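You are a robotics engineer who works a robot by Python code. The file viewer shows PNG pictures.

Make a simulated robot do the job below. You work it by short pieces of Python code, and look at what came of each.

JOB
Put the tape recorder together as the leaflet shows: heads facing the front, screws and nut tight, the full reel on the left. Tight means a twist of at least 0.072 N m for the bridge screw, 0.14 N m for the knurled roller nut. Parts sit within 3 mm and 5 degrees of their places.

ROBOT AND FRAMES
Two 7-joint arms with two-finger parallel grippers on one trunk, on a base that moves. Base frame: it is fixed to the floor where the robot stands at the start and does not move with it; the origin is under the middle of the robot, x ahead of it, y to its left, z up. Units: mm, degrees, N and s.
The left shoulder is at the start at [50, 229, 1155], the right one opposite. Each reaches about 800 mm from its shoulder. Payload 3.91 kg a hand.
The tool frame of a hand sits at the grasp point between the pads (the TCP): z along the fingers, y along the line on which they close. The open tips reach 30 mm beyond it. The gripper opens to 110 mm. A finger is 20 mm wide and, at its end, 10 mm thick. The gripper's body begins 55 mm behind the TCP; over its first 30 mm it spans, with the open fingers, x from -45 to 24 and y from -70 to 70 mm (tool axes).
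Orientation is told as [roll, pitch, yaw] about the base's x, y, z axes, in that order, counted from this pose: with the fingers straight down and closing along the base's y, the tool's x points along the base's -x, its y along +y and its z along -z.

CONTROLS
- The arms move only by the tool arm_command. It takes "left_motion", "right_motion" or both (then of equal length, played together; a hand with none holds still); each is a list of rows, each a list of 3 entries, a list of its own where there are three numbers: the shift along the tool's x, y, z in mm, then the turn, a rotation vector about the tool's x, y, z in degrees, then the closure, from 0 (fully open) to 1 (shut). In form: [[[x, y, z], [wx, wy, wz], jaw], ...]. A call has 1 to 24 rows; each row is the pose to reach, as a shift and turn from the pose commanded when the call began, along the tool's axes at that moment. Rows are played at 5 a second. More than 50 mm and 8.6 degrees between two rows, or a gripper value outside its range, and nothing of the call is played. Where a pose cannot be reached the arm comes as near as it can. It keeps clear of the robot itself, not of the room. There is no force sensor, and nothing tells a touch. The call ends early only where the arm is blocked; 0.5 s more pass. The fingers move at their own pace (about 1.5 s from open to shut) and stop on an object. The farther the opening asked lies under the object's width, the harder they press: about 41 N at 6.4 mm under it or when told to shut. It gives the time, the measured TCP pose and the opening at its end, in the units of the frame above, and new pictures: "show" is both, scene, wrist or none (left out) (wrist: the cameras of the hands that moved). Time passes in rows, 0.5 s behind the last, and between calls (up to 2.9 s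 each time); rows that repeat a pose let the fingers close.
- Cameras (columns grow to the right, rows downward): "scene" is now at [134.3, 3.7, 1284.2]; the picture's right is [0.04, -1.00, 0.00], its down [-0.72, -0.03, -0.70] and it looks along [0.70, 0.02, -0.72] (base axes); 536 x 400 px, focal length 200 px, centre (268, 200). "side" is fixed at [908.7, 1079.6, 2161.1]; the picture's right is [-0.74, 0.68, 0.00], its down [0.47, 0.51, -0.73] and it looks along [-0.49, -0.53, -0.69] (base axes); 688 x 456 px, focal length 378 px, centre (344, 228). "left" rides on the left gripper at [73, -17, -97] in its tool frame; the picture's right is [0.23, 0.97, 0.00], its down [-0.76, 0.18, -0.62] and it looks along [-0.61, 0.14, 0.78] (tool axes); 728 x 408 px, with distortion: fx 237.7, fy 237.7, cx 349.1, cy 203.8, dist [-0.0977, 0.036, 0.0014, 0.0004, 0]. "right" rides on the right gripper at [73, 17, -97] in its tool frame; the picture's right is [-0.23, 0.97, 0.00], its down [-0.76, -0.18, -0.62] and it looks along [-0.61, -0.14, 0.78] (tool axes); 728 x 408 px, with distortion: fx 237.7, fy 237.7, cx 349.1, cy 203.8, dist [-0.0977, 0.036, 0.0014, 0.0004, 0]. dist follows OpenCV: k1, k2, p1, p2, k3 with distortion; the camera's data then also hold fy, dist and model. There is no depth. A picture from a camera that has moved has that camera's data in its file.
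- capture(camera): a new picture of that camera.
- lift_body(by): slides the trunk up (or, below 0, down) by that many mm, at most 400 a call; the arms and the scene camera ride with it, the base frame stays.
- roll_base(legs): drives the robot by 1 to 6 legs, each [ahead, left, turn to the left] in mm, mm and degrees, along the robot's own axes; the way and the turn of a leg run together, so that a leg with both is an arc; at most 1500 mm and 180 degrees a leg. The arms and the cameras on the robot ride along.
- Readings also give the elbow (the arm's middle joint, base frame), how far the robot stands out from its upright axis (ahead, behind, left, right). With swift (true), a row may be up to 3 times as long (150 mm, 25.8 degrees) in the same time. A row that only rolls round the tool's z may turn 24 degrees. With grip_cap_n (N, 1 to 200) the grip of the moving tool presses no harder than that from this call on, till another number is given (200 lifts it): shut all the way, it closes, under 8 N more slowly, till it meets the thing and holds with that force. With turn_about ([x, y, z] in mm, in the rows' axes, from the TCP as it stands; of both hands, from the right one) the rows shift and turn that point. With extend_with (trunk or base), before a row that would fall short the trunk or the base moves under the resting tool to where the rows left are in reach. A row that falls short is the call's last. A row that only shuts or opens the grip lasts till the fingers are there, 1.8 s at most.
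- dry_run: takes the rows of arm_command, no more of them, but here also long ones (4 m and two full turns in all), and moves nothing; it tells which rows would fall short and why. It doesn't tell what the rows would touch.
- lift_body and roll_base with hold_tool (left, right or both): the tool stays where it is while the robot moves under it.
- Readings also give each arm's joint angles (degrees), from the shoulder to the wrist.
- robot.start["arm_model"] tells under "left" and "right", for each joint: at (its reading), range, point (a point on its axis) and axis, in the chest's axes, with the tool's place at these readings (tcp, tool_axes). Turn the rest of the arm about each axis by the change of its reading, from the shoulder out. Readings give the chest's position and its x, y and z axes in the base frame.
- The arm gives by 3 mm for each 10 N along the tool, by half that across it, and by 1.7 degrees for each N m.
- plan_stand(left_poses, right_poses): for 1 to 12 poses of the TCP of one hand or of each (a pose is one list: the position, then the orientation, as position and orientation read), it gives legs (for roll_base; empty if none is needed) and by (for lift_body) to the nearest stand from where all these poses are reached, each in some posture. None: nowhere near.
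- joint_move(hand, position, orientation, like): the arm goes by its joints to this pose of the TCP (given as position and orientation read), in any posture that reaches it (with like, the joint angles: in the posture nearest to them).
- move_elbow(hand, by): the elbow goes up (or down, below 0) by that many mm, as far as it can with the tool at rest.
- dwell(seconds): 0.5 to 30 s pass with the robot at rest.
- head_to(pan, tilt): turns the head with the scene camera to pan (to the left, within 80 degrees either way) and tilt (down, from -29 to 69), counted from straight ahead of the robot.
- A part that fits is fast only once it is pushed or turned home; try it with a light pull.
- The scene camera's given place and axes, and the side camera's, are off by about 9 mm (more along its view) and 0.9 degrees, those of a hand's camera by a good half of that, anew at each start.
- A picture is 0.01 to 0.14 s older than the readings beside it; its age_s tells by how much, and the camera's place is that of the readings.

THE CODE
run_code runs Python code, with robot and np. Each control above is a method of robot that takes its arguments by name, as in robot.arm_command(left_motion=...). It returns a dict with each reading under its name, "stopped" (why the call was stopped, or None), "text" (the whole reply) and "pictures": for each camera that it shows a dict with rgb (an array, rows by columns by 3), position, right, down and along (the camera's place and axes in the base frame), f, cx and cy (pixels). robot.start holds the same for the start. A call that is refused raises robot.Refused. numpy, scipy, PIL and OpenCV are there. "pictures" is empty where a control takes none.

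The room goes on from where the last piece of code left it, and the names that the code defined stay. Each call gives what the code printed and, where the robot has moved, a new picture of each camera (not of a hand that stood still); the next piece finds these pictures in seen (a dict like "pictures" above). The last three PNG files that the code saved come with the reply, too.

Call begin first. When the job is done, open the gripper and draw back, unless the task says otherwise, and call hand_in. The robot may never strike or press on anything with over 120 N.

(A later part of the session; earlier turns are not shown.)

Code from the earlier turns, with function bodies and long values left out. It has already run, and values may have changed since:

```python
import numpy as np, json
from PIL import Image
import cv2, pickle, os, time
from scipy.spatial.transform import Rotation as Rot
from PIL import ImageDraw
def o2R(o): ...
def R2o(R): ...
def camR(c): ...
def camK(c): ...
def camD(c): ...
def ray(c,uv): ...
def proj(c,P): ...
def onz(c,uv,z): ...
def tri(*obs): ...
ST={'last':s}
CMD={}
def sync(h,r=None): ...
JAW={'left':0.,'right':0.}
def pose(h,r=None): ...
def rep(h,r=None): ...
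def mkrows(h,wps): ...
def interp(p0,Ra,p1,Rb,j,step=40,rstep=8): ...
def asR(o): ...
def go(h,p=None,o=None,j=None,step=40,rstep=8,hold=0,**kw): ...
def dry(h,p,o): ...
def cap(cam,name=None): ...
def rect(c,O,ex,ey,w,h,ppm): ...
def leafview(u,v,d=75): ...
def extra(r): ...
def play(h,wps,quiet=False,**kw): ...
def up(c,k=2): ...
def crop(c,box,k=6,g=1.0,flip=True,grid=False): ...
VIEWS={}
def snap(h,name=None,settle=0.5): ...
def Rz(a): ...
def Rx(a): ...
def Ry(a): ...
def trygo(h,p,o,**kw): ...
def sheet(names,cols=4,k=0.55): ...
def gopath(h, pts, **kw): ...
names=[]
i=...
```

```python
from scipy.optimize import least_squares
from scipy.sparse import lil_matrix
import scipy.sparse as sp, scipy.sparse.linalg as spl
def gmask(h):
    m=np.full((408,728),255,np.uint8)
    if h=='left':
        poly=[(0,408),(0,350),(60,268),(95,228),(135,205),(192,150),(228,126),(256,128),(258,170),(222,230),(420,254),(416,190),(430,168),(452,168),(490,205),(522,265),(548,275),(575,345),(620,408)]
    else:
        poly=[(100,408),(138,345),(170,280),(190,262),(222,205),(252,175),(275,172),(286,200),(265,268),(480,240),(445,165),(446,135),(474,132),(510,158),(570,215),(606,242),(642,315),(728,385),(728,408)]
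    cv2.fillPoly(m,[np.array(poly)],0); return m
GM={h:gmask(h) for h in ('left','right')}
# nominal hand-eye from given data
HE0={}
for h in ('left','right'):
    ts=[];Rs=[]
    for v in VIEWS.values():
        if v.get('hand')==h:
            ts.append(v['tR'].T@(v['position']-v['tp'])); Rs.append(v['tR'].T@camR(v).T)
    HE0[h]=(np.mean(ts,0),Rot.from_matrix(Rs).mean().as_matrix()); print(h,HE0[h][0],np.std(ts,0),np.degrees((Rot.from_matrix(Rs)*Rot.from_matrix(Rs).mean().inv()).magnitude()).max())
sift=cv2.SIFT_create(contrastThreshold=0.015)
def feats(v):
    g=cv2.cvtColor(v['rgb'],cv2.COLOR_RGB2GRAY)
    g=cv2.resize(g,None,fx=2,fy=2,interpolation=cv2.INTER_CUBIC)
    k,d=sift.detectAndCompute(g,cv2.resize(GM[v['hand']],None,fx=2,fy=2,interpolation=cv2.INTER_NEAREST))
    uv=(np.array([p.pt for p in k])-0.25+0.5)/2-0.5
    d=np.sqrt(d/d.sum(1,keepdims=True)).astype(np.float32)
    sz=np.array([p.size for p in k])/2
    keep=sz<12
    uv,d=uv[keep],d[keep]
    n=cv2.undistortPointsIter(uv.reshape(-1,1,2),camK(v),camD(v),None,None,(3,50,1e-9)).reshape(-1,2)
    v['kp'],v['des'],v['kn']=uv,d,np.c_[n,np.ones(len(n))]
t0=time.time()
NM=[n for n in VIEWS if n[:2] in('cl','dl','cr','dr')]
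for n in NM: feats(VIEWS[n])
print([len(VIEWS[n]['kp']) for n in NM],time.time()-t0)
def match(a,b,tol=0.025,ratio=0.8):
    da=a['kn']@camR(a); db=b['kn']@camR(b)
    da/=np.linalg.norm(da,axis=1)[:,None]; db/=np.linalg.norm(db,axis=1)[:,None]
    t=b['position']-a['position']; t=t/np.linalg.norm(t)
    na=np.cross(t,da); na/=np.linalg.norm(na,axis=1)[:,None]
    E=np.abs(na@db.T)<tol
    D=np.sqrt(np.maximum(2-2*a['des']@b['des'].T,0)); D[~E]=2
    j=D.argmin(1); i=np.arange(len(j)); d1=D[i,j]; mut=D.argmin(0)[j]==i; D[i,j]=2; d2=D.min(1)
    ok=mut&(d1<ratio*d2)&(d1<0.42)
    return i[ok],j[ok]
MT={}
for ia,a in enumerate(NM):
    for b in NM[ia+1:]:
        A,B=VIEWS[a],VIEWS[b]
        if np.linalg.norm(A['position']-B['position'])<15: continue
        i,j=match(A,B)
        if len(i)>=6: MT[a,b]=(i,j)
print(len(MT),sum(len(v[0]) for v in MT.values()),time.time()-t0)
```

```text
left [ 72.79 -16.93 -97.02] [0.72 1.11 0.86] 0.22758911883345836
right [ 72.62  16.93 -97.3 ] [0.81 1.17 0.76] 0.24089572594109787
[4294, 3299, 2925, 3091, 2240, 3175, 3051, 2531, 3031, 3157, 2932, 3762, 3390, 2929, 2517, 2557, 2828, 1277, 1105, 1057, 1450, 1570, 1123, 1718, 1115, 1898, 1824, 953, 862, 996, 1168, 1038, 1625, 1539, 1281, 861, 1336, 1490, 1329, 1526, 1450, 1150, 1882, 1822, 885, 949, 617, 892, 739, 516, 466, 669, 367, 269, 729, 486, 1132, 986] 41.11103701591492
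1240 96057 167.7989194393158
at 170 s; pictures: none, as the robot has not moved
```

```python
def skew(v):
    v=np.asarray(v); z=np.zeros(v.shape[:-1])
    return np.stack([np.stack([z,-v[...,2],v[...,1]],-1),np.stack([v[...,2],z,-v[...,0]],-1),np.stack([-v[...,1],v[...,0],z],-1)],-2)
HE0={'left':(np.array([73.,-17,-97]),HE0['left'][1]),'right':(np.array([73.,17,-97]),HE0['right'][1])}
def prior_tool(v):
    t,R=HE0[v['hand']]; R2=camR(v).T@R.T; p2=v['position']-R2@t
    return (p2+v['tp'])/2, Rot.from_matrix([R2,v['tR']]).mean().as_matrix()
def tracks_from(MT,names):
    par={}
    def find(x):
        while par.setdefault(x,x)!=x:
            par[x]=par[par[x]]; x=par[x]
        return x
    mem={}
    for (a,b),(I,J) in sorted(MT.items(),key=lambda kv:-len(kv[1][0])):
        for i,j in zip(I,J):
            x,y=find((a,i)),find((b,j))
            if x==y: continue
            mx=mem.setdefault(x,{x[0]:x[1]}); my=mem.setdefault(y,{y[0]:y[1]})
            if set(mx)&set(my): continue
            par[y]=x; mx.update(my); del mem[y]
    return [m for m in mem.values() if len(m)>=3]
TR=tracks_from(MT,NM); print(len(TR))
def ba(names,obs,P,T,HE,iters=12,hub=(3,2,1.5,1,0.7,0.5),fixHE=False,sp_=0.75,sr_=0.1):
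    vi,pi,xy=obs; nv=len(names); hand=np.array([0 if VIEWS[n]['hand']=='left' else 1 for n in names])
    pri=[prior_tool(VIEWS[n]) for n in names]
    tp=np.array([T[n][0] for n in names]); tR=np.array([T[n][1] for n in names])
    ht=np.array([HE['left'][0],HE['right'][0]]); hR=np.array([HE['left'][1],HE['right'][1]]); P=P.copy()
    for it in range(iters):
        k=hub[min(it,len(hub)-1)]
        h=hand[vi]; d=P[pi]-tp[vi]; q=np.einsum('nji,nj->ni',tR[vi],d); e=q-ht[h]; c=np.einsum('nji,nj->ni',hR[h],e)
        z=np.maximum(c[:,2],5); r=(c[:,:2]/z[:,None]-xy)*237.7
        Jc=np.zeros((len(r),2,3)); Jc[:,0,0]=Jc[:,1,1]=1/z; Jc[:,:,2]=-c[:,:2]/z[:,None]**2; Jc*=237.7
        Jq=Jc@hR[h].transpose(0,2,1); JP=Jq@tR[vi].transpose(0,2,1)
        J=np.concatenate([-JP,JP@skew(d),-Jq,Jq@skew(e),JP],2)
        en=np.linalg.norm(r,axis=1); w=1/np.sqrt(1+(en/k)**2)/0.5; w[c[:,2]<20]=0
        cols=np.concatenate([vi[:,None]*6+np.arange(6),nv*6+h[:,None]*6+np.arange(6),nv*6+12+pi[:,None]*3+np.arange(3)],1)
        rows=np.arange(len(r)*2).reshape(-1,2)
        A=sp.csr_matrix(((J*w[:,None,None]).ravel(),(np.repeat(rows.ravel(),15),np.repeat(cols,2,0).ravel())),shape=(len(r)*2,nv*6+12+3*len(P)))
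        H=(A.T@A).tocsr(); g=A.T@(r*w[:,None]).ravel(); m=nv*6+12
        W=np.r_[np.tile(np.r_[[1/sp_**2]*3,[1/np.radians(sr_)**2]*3],nv),np.tile(np.r_[[1/25.]*3,[1/np.radians(1)**2]*3],2)*(1e10 if fixHE else 1)]
        r0=np.r_[np.concatenate([np.r_[tp[i]-pri[i][0],Rot.from_matrix(tR[i]@pri[i][1].T).as_rotvec()] for i in range(nv)]),np.concatenate([np.r_[ht[i]-HE0[hh][0],Rot.from_matrix(hR[i]@HE0[hh][1].T).as_rotvec()]*(0 if fixHE else 1) for i,hh in enumerate(('left','right'))])]
        Hcc=H[:m,:m].toarray()+np.diag(W); Hcp=H[:m,m:]; gc=g[:m]+W*r0; gp=g[m:]
        B=np.zeros((len(P),3,3)); Jw=JP*w[:,None,None]; np.add.at(B,pi,Jw.transpose(0,2,1)@Jw); B+=np.eye(3)*(1e-4*np.trace(B,axis1=1,axis2=2)[:,None,None]+1e-7)
        Bi=sp.bsr_matrix((np.linalg.inv(B),np.arange(len(P)),np.arange(len(P)+1)))
        Sx=Hcc-(Hcp@Bi@Hcp.T).toarray(); dx=-np.linalg.solve(Sx,gc-Hcp@(Bi@gp)); dP=-(Bi@(gp+Hcp.T@dx)).reshape(-1,3)
        dv=dx[:nv*6].reshape(-1,6); dh=dx[nv*6:].reshape(2,6)
        tp+=dv[:,:3]; tR=Rot.from_rotvec(dv[:,3:]).as_matrix()@tR; ht+=dh[:,:3]; hR=Rot.from_rotvec(dh[:,3:]).as_matrix()@hR; P+=dP
    print('median err',np.median(en),'inl',(en<1).mean())
    return {n:(tp[i],tR[i]) for i,n in enumerate(names)},{'left':(ht[0],hR[0]),'right':(ht[1],hR[1])},P,en,np.linalg.inv(Sx)
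def campose(T,HE,h): return T[0]+T[1]@HE[h][0],T[1]@HE[h][1]
def build(TR,T,HE,tol):
    vi=[];pi=[];xy=[];P=[];keep=[]
    CP={n:campose(T[n],HE,VIEWS[n]['hand']) for n in NM}; ix={n:i for i,n in enumerate(NM)}
    for m in TR:
        it=list(m.items())
        O=np.array([CP[n][0] for n,i in it]); D=np.array([CP[n][1]@VIEWS[n]['kn'][i] for n,i in it]); D/=np.linalg.norm(D,axis=1)[:,None]
        ok=np.ones(len(it),bool)
        while ok.sum()>=3:
            M=np.eye(3)-D[ok,:,None]*D[ok,None,:]; X=np.linalg.solve(M.sum(0)+1e-9*np.eye(3),np.einsum('nij,nj->i',M,O[ok]))
            V=X-O; dist=np.linalg.norm(V,axis=1); er=np.linalg.norm(V/dist[:,None]-D,axis=1)*237.7; er[~ok]=-1
            if er.max()<tol: break
            ok[er.argmax()]=False
        if ok.sum()<3 or dist[ok].min()<60 or dist[ok].max()>6000 or X[2]<-100: continue
        if abs(X[0])<330 and abs(X[1])<330 and X[2]>5: continue
        for (n,i),o in zip(it,ok):
            if o: vi.append(ix[n]);pi.append(len(P));xy.append(VIEWS[n]['kn'][i,:2])
        P.append(X); keep.append([x for x,o in zip(it,ok) if o])
    return (np.array(vi),np.array(pi),np.array(xy)),np.array(P),keep
T={n:prior_tool(VIEWS[n]) for n in NM}; HE=dict(HE0)
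for tol in (7,2.0):
    obs,P,keep=build(TR,T,HE,tol); print(len(P),len(obs[0]))
    T,HE,P,en,Cov=ba(NM,obs,P,T,HE)
    for h in HE: print(h,HE[h][0],Rot.from_matrix(HE[h][1]@HE0[h][1].T).as_rotvec(degrees=True))
print('sd',np.sqrt(np.diag(Cov))[-12:]*np.tile([1,1,1,57.3,57.3,57.3],2))
for n in NM:
    v=VIEWS[n]; k=(obs[0]==NM.index(n))
    print(n,k.sum(),f'{np.median(en[k]):.2f}','vs read',T[n][0]-prior_tool(v)[0],'vs cmd',T[n][0]-v['cp'],Rot.from_matrix(T[n][1]@v['cR'].T).as_rotvec(degrees=True))
```

```text
6034
4581 28961
median err 0.25279985875533095 inl 0.8481406028797348
left [ 72.4  -14.14 -95.6 ] [-0.46 -0.32 -0.16]
right [ 75.08  13.75 -95.59] [ 0.6  -0.18  0.26]
4157 27005
median err 0.23926740146864797 inl 0.9006850583225329
left [ 72.38 -14.15 -95.59] [-0.46 -0.32 -0.17]
right [ 75.1   13.74 -95.56] [ 0.6  -0.19  0.26]
sd [0.15 0.15 0.22 0.02 0.02 0.03 0.17 0.17 0.24 0.02 0.02 0.03]
cl0 1238 0.22 vs read [ 0.04 -0.05  0.04] vs cmd [ 2.58 -1.53  2.15] [0.29 0.2  0.24]
cl1 1179 0.23 vs read [-0.51  0.02  0.76] vs cmd [ 1.54 -1.25  1.2 ] [0.07 0.04 0.17]
cl2 967 0.23 vs read [ 0.44  0.04 -0.72] vs cmd [ 1.64 -1.6   1.37] [ 0.21 -0.12 -0.02]
cl3 1091 0.21 vs read [-0.05  0.87  0.08] vs cmd [ 1.51 -1.39  0.9 ] [ 0.04 -0.08  0.07]
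cl4 914 0.25 vs read [ 0.5   0.66 -0.32] vs cmd [ 1.47 -1.27  1.12] [ 0.07 -0.11  0.25]
cl5 980 0.22 vs read [ 0.08  0.97 -0.1 ] vs cmd [ 2.1  -1.6   0.75] [0.17 0.02 0.07]
cl6 836 0.24 vs read [-0.2  -0.81 -0.36] vs cmd [ 1.53 -1.22  0.18] [ 0.12 -0.04 -0.12]
cl7 774 0.23 vs read [-0.52 -0.59  0.1 ] vs cmd [ 1.5  -1.18  0.55] [0.05 0.02 0.31]
cl8 1059 0.21 vs read [ 0.17 -0.73  0.25] vs cmd [ 1.35 -1.4   0.93] [ 0.08 -0.    0.08]
cl9 1044 0.24 vs read [-0.46 -0.63 -0.27] vs cmd [ 1.68 -1.99  1.33] [-0.13  0.1   0.06]
cl10 1011 0.23 vs read [-0.71  0.05 -0.65] vs cmd [ 2.03 -2.01  0.84] [0.03 0.18 0.18]
cl11 1299 0.23 vs read [-0.45 -0.41  0.07] vs cmd [ 1.7  -1.9   1.31] [ 0.18 -0.04 -0.01]
cl12 1018 0.25 vs read [ 0.36  0.28 -1.03] vs cmd [-0.11 -0.31 -0.29] [ 0.1  -0.06  0.16]
cl13 1050 0.22 vs read [ 0.71 -0.48  0.75] vs cmd [ 1.36 -1.71  1.36] [0.06 0.04 0.07]
cl14 725 0.24 vs read [ 0.35  0.44 -0.03] vs cmd [ 1.26 -1.36  2.03] [ 0.03 -0.06  0.02]
cl15 695 0.25 vs read [ 0.77  0.7  -0.27] vs cmd [ 1.8  -2.05  1.86] [ 0.35 -0.18 -0.05]
cl16 784 0.24 vs read [ 0.48 -1.27  0.72] vs cmd [ 1.66 -2.19  0.61] [ 0.28 -0.11  0.18]
dl0 120 0.24 vs read [-0.08 -0.17  0.16] vs cmd [ 1.   -2.59  0.86] [ 0.08 -0.2   0.31]
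dl1 165 0.21 vs read [-0.01 -0.9   0.28] vs cmd [ 2.63 -1.74  0.08] [0.18 0.2  0.08]
dl2 127 0.22 vs read [-0.39 -0.55 -0.09] vs cmd [ 2.38 -1.75  0.1 ] [0.18 0.03 0.11]
dl3 126 0.22 vs read [ 0.38 -0.09 -0.94] vs cmd [ 2.26 -1.22  1.2 ] [ 0.16 -0.2   0.35]
dl4 156 0.27 vs read [ 0.61 -0.7   0.41] vs cmd [ 2.6  -2.23  1.03] [ 0.22  0.02 -0.06]
dl5 151 0.20 vs read [ 0.71 -0.51  0.13] vs cmd [ 1.46 -1.66  1.51] [-0.14  0.01  0.11]
dl6 291 0.20 vs read [-0.41 -0.16 -0.06] vs cmd [ 1.47 -1.35  1.05] [ 0.2  -0.2   0.06]
dl7 286 0.23 vs read [0.47 0.1  0.02] vs cmd [ 1.66 -2.09  0.77] [0.1  0.05 0.06]
dl8 322 0.20 vs read [0.28 0.1  0.8 ] vs cmd [ 3.11 -2.27  0.61] [0.09 0.06 0.08]
dl9 185 0.16 vs read [-0.33  0.03 -0.48] vs cmd [ 2.   -1.75  1.6 ] [0.13 0.11 0.13]
dl10 41 0.20 vs read [-0.49  0.21  0.13] vs cmd [ 0.82 -2.3   3.27] [ 0.19  0.08 -0.07]
dl11 31 0.24 vs read [-0.12  0.39  0.18] vs cmd [ 0.58 -2.19  3.02] [ 0.17 -0.1  -0.17]
dl12 65 0.26 vs read [-0.07 -0.84  0.47] vs cmd [ 1.63 -1.88  1.62] [0.06 0.22 0.2 ]
dl13 78 0.31 vs read [ 0.1  -0.28 -0.28] vs cmd [ 2.31 -1.59  1.68] [0.08 0.04 0.18]
dl14 49 0.20 vs read [-0.46  0.19 -0.65] vs cmd [ 0.9  -1.85  1.63] [ 0.28 -0.05  0.14]
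cr0 611 0.28 vs read [-0.18 -0.01  0.33] vs cmd [-2.6   1.22 -1.59] [-0.05 -0.03  0.24]
cr1 619 0.26 vs read [0.69 0.69 0.13] vs cmd [-0.82  1.14 -1.32] [0.09 0.13 0.4 ]
cr2 436 0.32 vs read [0.04 0.35 0.08] vs cmd [-0.66  1.26 -1.34] [0.16 0.07 0.19]
cr3 326 0.26 vs read [-0.68  0.17  0.18] vs cmd [-0.47 -0.01 -0.62] [0.18 0.09 0.25]
cr4 502 0.30 vs read [-0.4   0.29  0.38] vs cmd [-0.98  0.18 -0.68] [-0.14 -0.02  0.28]
cr5 576 0.27 vs read [-0.11  0.24 -0.11] vs cmd [-0.79  0.22 -1.05] [ 0.06 -0.05  0.28]
cr6 656 0.26 vs read [ 0.13  1.6  -0.14] vs cmd [-0.75  0.18 -1.98] [0.03 0.02 0.21]
cr7 624 0.26 vs read [-0.71  0.15  0.11] vs cmd [-1.05  0.83 -1.29] [0.12 0.04 0.2 ]
cr8 557 0.25 vs read [0.18 0.21 0.77] vs cmd [-0.42  0.99 -0.39] [-0.16  0.09  0.  ]
cr9 586 0.25 vs read [ 0.23  0.97 -0.5 ] vs cmd [-0.76  0.51 -0.76] [-0.07 -0.22  0.22]
cr10 692 0.28 vs read [-0.13  0.31 -0.68] vs cmd [-1.1   0.64 -0.67] [ 0.15 -0.04  0.15]
cr11 662 0.26 vs read [ 0.47 -0.34 -0.83] vs cmd [-0.71  0.31 -1.39] [-0.15 -0.01  0.24]
dr0 155 0.31 vs read [0.64 0.17 0.02] vs cmd [-1.29  1.6  -0.22] [ 0.1  -0.15  0.2 ]
dr1 178 0.24 vs read [ 0.43 -0.21  0.16] vs cmd [-0.85  1.78  1.42] [0.09 0.2  0.12]
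dr2 119 0.24 vs read [-0.6   0.61  0.2 ] vs cmd [ 0.26  1.33 -1.21] [-0.09 -0.05  0.16]
dr3 119 0.21 vs read [ 0.08 -0.37  0.44] vs cmd [-0.39 -0.14 -0.94] [-0.05 -0.01  0.15]
dr4 83 0.26 vs read [ 0.02 -0.   -0.21] vs cmd [-0.39  0.38 -0.73] [0.03 0.05 0.01]
dr5 105 0.29 vs read [ 0.08 -0.8  -0.09] vs cmd [-0.33  0.26 -0.89] [ 0.06 -0.05  0.22]
dr6 57 0.25 vs read [-0.33  0.41 -0.14] vs cmd [-0.38 -0.3  -1.46] [ 0.05 -0.03  0.18]
dr7 27 0.32 vs read [0.09 0.   0.81] vs cmd [-1.4   0.17 -0.26] [-0.02 -0.04 -0.01]
dr8 9 0.73 vs read [-0.52  0.11 -0.1 ] vs cmd [ 0.31  0.09 -0.46] [-0.04  0.01  0.14]
dr9 10 0.26 vs read [ 0.48 -0.56 -0.  ] vs cmd [-0.66 -0.91  0.4 ] [-0.06 -0.05  0.33]
dr10 7 0.22 vs read [-0.68  0.29 -0.06] vs cmd [-0.36  0.49 -0.92] [ 0.13 -0.02 -0.04]
dr11 25 0.19 vs read [ 0.07  0.36 -0.73] vs cmd [ 0.5   0.33 -1.7 ] [ 0.19 -0.09 -0.14]
dr12 34 0.20 vs read [-0.12 -0.6   0.48] vs cmd [-0.62 -0.57 -1.41] [0.17 0.01 0.23]
dr13 373 0.23 vs read [-0.37  0.07  0.41] vs cmd [-0.47  3.26  0.6 ] [ 0.05 -0.03  0.23]
at 170 s; pictures: none, as the robot has not moved
```

```python
def setcam(v,Tn):
    p,R=campose(Tn,HE,v['hand'])
    if 'raw' not in v: v['raw']=(v['position'].copy(),v['right'].copy(),v['down'].copy(),v['along'].copy()); v['pri']=prior_tool(v)
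    v['position']=p; v['right'],v['down'],v['along']=R.T; v['T']=Tn
for n in NM: setcam(VIEWS[n],T[n])
_pt=prior_tool
def prior_tool(v): return v['pri'] if 'pri' in v else _pt(v)
cnt=np.bincount(obs[1][en<0.8],minlength=len(P))
MAP={'P':P,'cnt':cnt}
d=P[(cnt>=5)&(P[:,0]>400)&(P[:,0]<680)&(P[:,1]>-130)&(P[:,1]<185)&(P[:,2]>890)&(P[:,2]<960)]
print(len(d)); print(np.histogram(d[:,2],bins=np.arange(905,950,1.0)))
lf=P[(cnt>=8)&(P[:,0]>715)&(P[:,0]<900)&(P[:,1]>80)&(P[:,1]<470)&(P[:,2]>915)&(P[:,2]<1160)]
for k in range(3):
    m=lf.mean(0);u,sv,vt=np.linalg.svd(lf-m,full_matrices=False);e=(lf-m)@vt[2]; lf=lf[np.abs(e)<2*e.std()]
print('leaf',m,vt[2],e.std())
def ortho(v,x0,x1,y0,y1,z,ppm,mask=False):
    # picture up = +x, picture right = -y
    im=rect(v,[x1,y1,z],[0,-1,0],[-1,0,0],y1-y0,x1-x0,ppm)
    if mask:
        vv=dict(v); vv['rgb']=GM[v['hand']]; return im,rect(vv,[x1,y1,z],[0,-1,0],[-1,0,0],y1-y0,x1-x0,ppm)>250
    return im
def gridim(a,x1,y1,ppm,st=10,lines=False):
    im=Image.fromarray(a); d=ImageDraw.Draw(im)
    for y in range(int(np.floor(y1/st))*st,int(y1-im.width/ppm),-st):
        X=(y1-y)*ppm; d.line([(X,0),(X,im.height if lines else 8)],fill=(255,255,0)); d.text((X+2,8),str(y),fill=(255,255,0))
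    for x in range(int(np.floor(x1/st))*st,int(x1-im.height/ppm),-st):
        Y=(x1-x)*ppm; d.line([(0,Y),(im.width if lines else 8,Y)],fill=(255,255,0)); d.text((10,Y-5),str(x),fill=(255,255,0))
    return im
def mosaic(names,x0,x1,y0,y1,z,ppm):
    L=[]
    for n in names:
        im,m=ortho(VIEWS[n],x0,x1,y0,y1,z,ppm,True); im=im.astype(np.float32); im[~m]=np.nan; L.append(im)
    return np.nan_to_num(np.nanmedian(L,0)).astype(np.uint8)
zd=np.median(d[d[:,2]<np.median(d[:,2])+1.5,2]); print(zd)
import warnings; warnings.filterwarnings('ignore')
gridim(mosaic([f'dl{i}' for i in range(10)],390,700,-160,210,zd,4),700,210,4).save('a.png')
```

```text
137
(array([ 0,  0,  0,  0,  0,  0,  0,  0,  0,  0,  0,  0,  0,  0,  0,  0,  0,  0,  0,  0,  0,  0,  0,  0,  0,  0,  1, 43, 86,  4,  1,  0,  0,  0,  1,  0,  1,  0,
        0,  0,  0,  0,  0,  0]), array([905., 906., 907., 908., 909., 910., 911., 912., 913., 914., 915., 916., 917., 918., 919., 920., 921., 922., 923., 924., 925., 926., 927., 928., 929.,
       930., 931., 932., 933., 934., 935., 936., 937., 938., 939., 940., 941., 942., 943., 944., 945., 946., 947., 948., 949.]))
leaf [ 777.71  247.15 1021.8 ] [-0.87  0.02  0.5 ] 0.34314191981027975
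933.0966414750886
at 170 s; pictures: a.png
```

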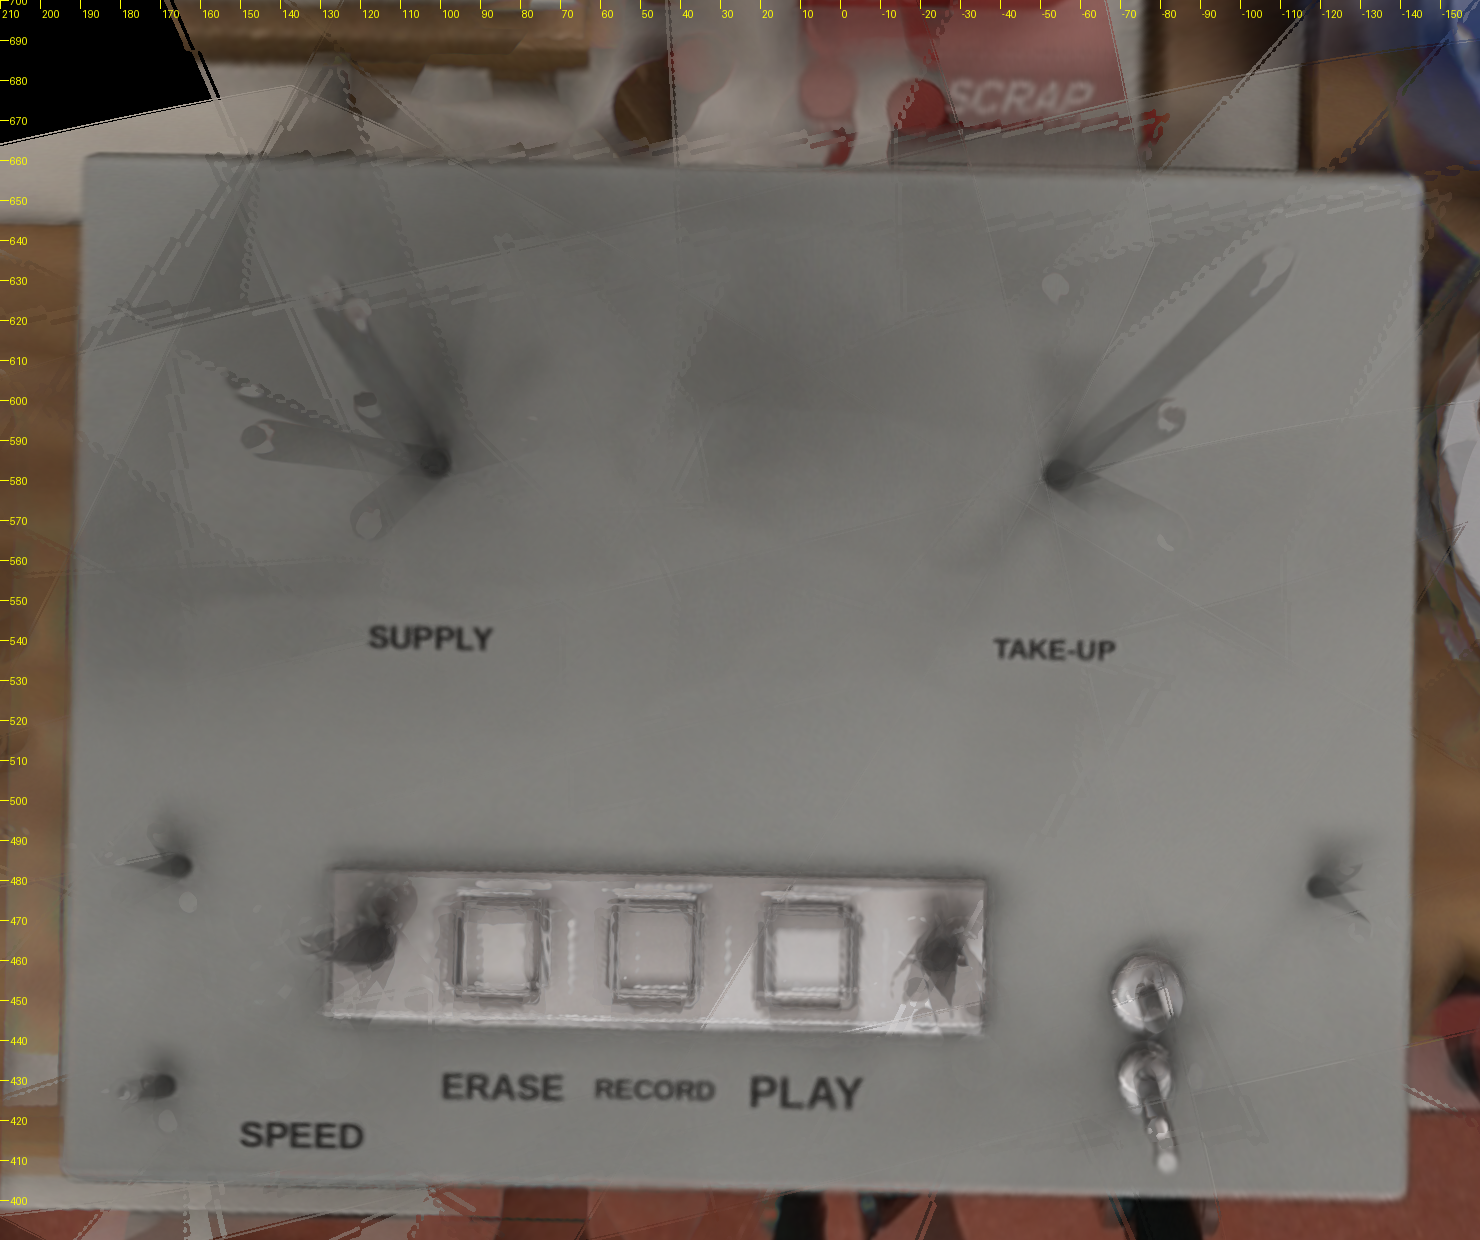

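```python
def mont(items,cols=3):
    w=max(i.width for i in items);h=max(i.height for i in items);rows=(len(items)+cols-1)//cols
    im=Image.new('RGB',(w*cols,h*rows))
    for k,i in enumerate(items): im.paste(i,((k%cols)*w,(k//cols)*h))
    return im
def lab(im,t):
    ImageDraw.Draw(im).text((im.width-70,im.height-14),t,fill=(0,255,255)); return im
def zscan(names,x0,x1,y0,y1,zs,ppm=2):
    out=[]
    for z in zs:
        L=[]
        for n in names:
            im,m=ortho(VIEWS[n],x0,x1,y0,y1,z,ppm,True)
            if m.mean()<0.97: continue
            g=cv2.GaussianBlur(im.astype(np.float32).mean(2),(0,0),1.0); g=g-cv2.GaussianBlur(g,(0,0),6); L.append(g/g.std())
        L=np.array(L); out.append((np.mean(L,0)**2).mean())
    i=int(np.argmax(out)); return zs[i],out[i],len(L)
LN=[n for n in NM if n[:2] in('cl','dl')]
zs=np.arange(845,885,0.5)
print('board wood',zscan(LN,590,620,400,440,zs))
print('board back right corner',zscan(LN,650,685,225,260,zs))
print('board front right corner',zscan(LN,395,430,225,260,zs))
gridim(mosaic(['dl10','dl11','dl12','dl13','dl14','cl2','cl13','cl10','cl16'],370,760,200,540,865,3.5),760,540,3.5).save('a.png')
```

```text
board wood (np.float64(864.5), np.float32(0.7872847), 9)
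board back right corner (np.float64(852.5), np.float32(0.72744846), 13)
board front right corner (np.float64(853.5), np.float32(0.32385725), 6)
at 170 s; pictures: a.png
```

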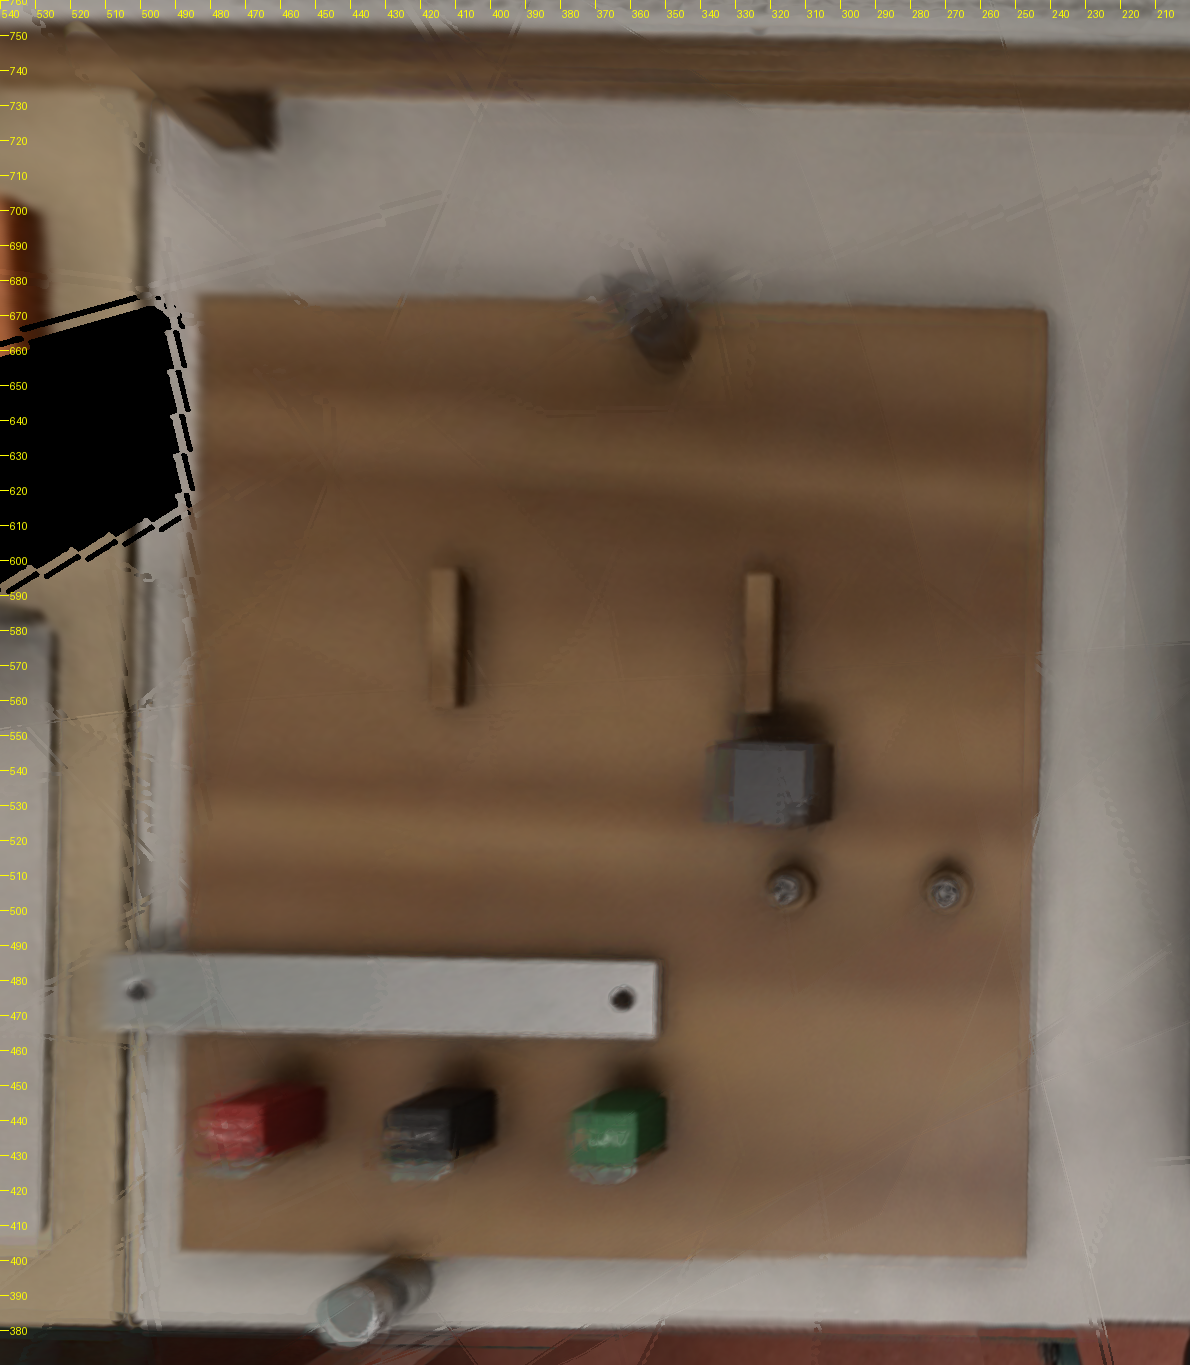

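```python
zs=np.arange(848,895,0.5)
for nm,b in {'bridge hole':(466,484,353,371),'green':(428,448,350,372),'black':(428,448,400,420),'shield':(522,552,303,336),'screw1':(498,514,306,322),'screw2':(497,513,262,278),'strip':(590,606,314,332)}.items():
    print(nm,zscan(LN,*b,zs,3))
ims=[]
for n in ['dl10','dl11','dl12','dl14']:
    v=VIEWS[n]; uv=proj(v,[470,370,865]); x,y=int(uv[0]),int(uv[1]); x=np.clip(x,130,598); y=np.clip(y,90,300)
    ims.append(lab(crop(v,(x-130,y-90,x+130,y+90),3,0.7,flip=False,grid=20),n))
mont(ims,2).save('a.png')
gridim(mosaic(['dr7','dr8','dr9','dr10','dr11','dr6','dr13','dl2','dl8','cl4','cl15'],370,950,-420,120,853,2.2),950,120,2.2,20).save('b.png')
v=VIEWS['dr13']
print('table back',onz(v,(300,144),853),onz(v,(420,144),853),onz(v,(20,143),853))
crop(v,(380,0,560,190),7,0.8,flip=True,grid=10).save('c.png')
```

```text
bridge hole (np.float64(862.0), np.float32(0.88234496), 11)
green (np.float64(880.0), np.float32(0.6370502), 10)
black (np.float64(879.5), np.float32(0.7290674), 8)
shield (np.float64(878.5), np.float32(0.3844578), 12)
screw1 (np.float64(868.5), np.float32(0.36871687), 14)
screw2 (np.float64(869.5), np.float32(0.26611075), 12)
strip (np.float64(865.0), np.float32(0.8367124), 17)
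table back [ 922.83 -130.24  853.  ] [922.69  73.72 853.  ] [ 913.91 -494.36  853.  ]
at 170 s; pictures: a.png, b.png, c.png
```

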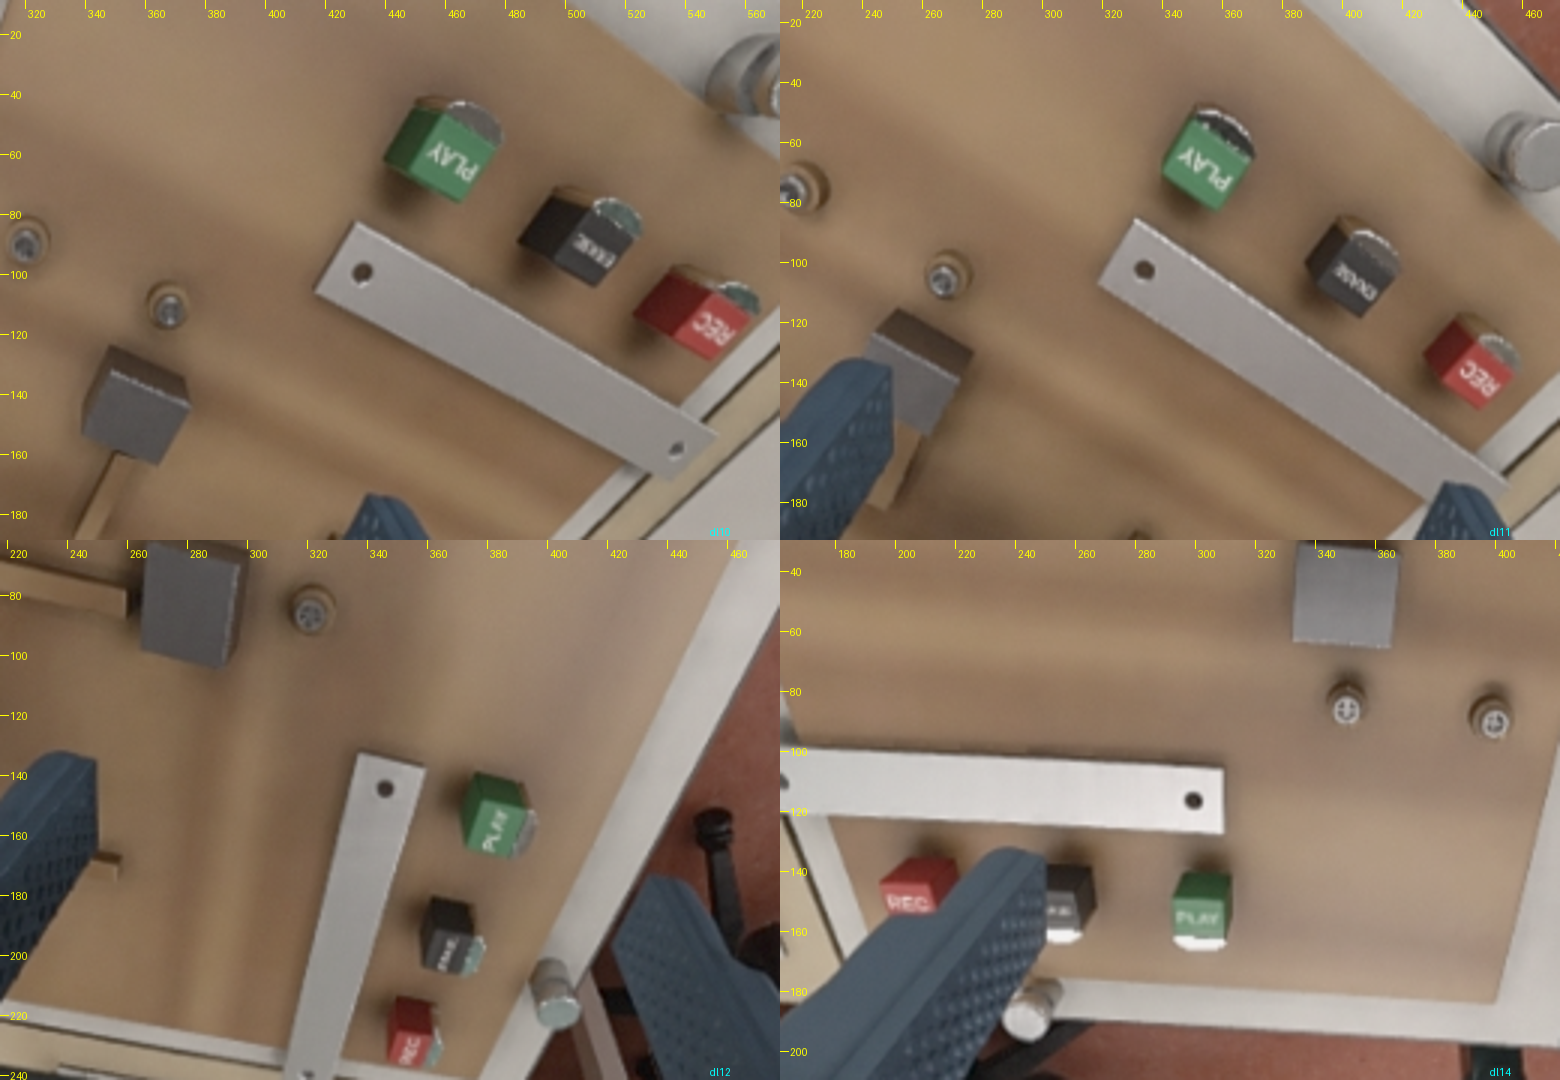

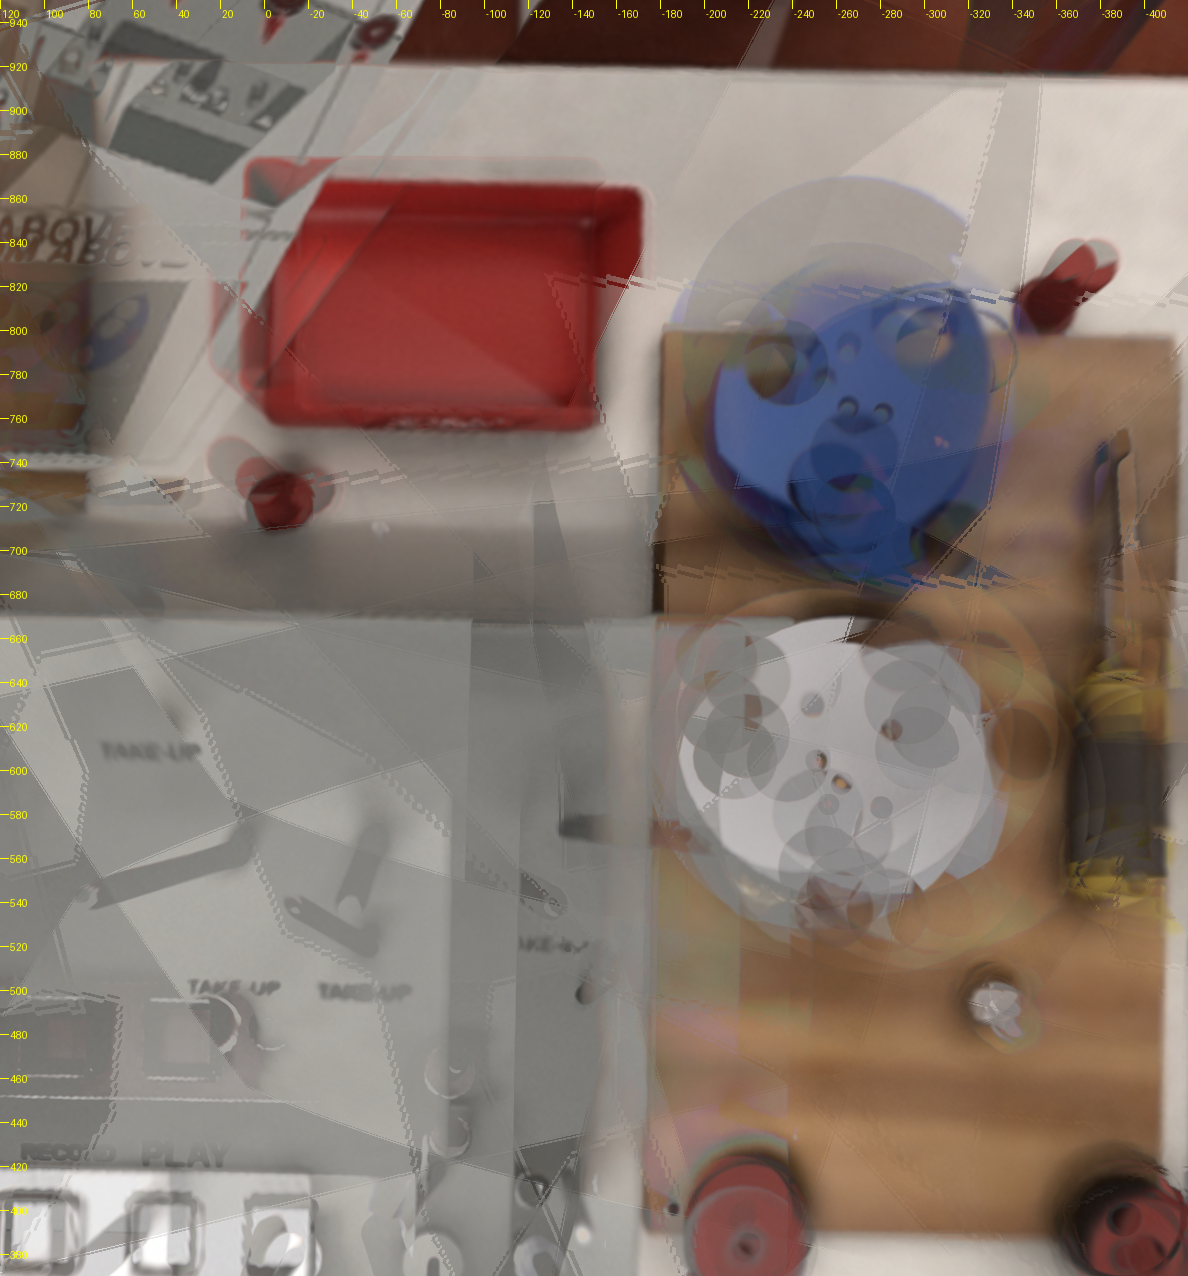

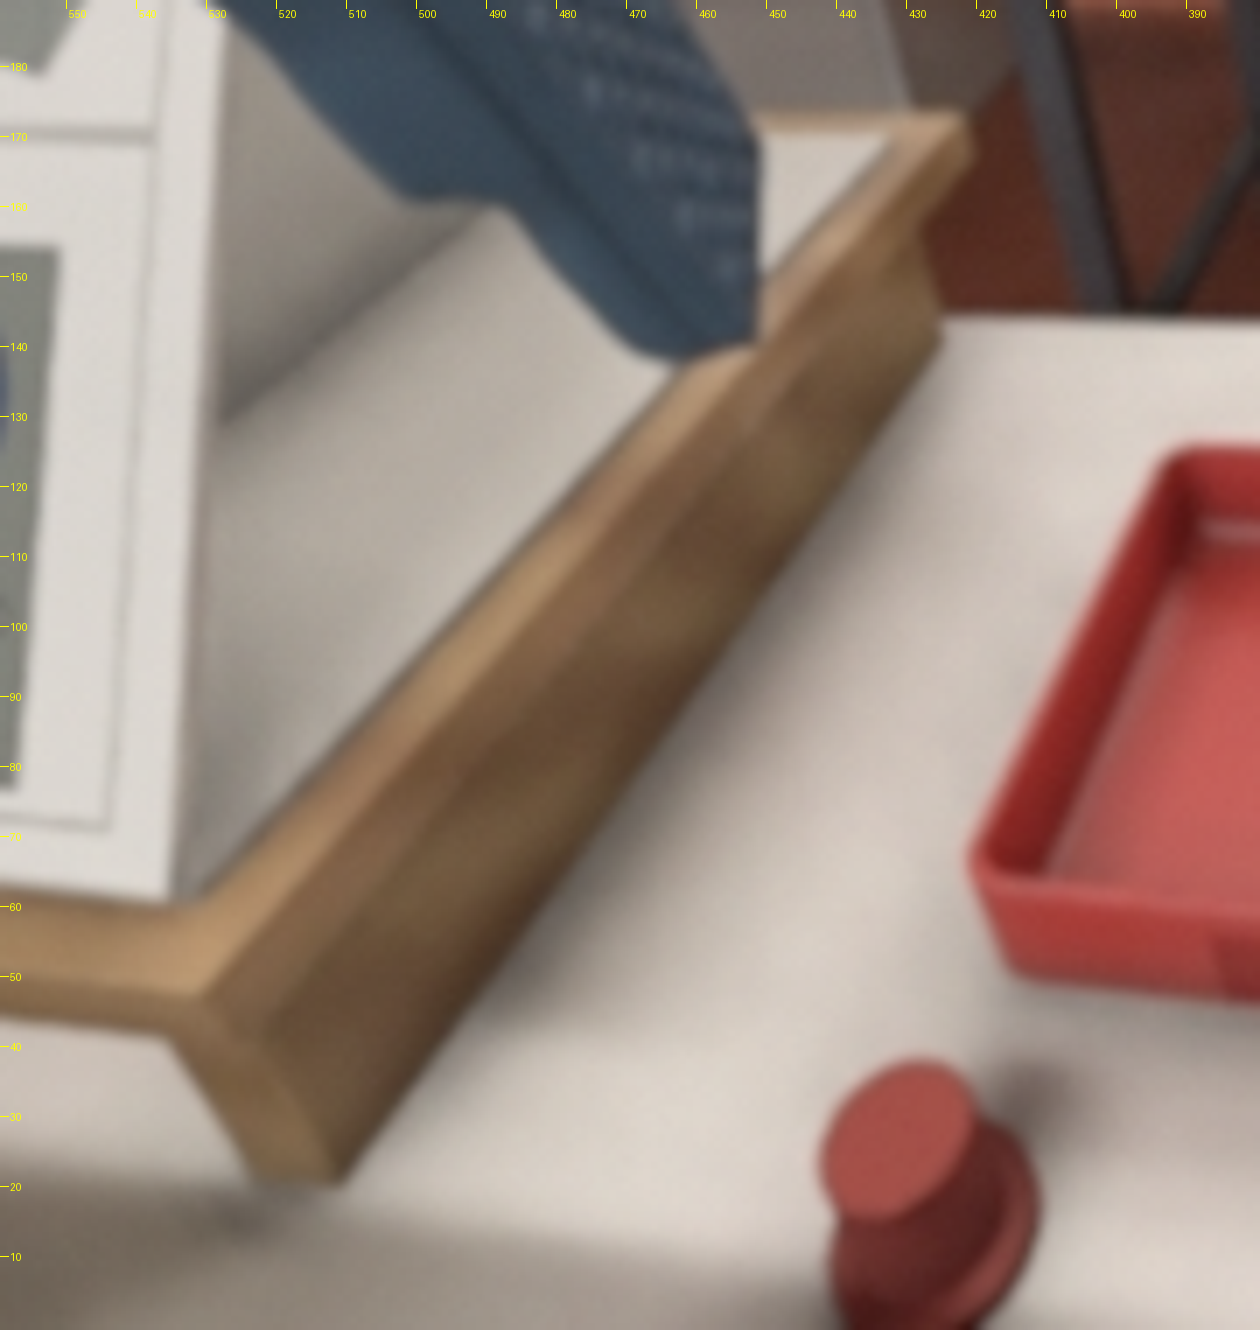

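```python
def full(n,k=2,g=0.8): return lab(crop(VIEWS[n],(0,0,728,260),k,g,flip=False,grid=20),n)
mont([full('cl15'),full('cl1'),full('cr4')],1).save('a.png')
mont([full('cl13'),full('dl11'),full('dl14')],1).save('b.png')
```

```text
at 170 s; pictures: a.png, b.png
```

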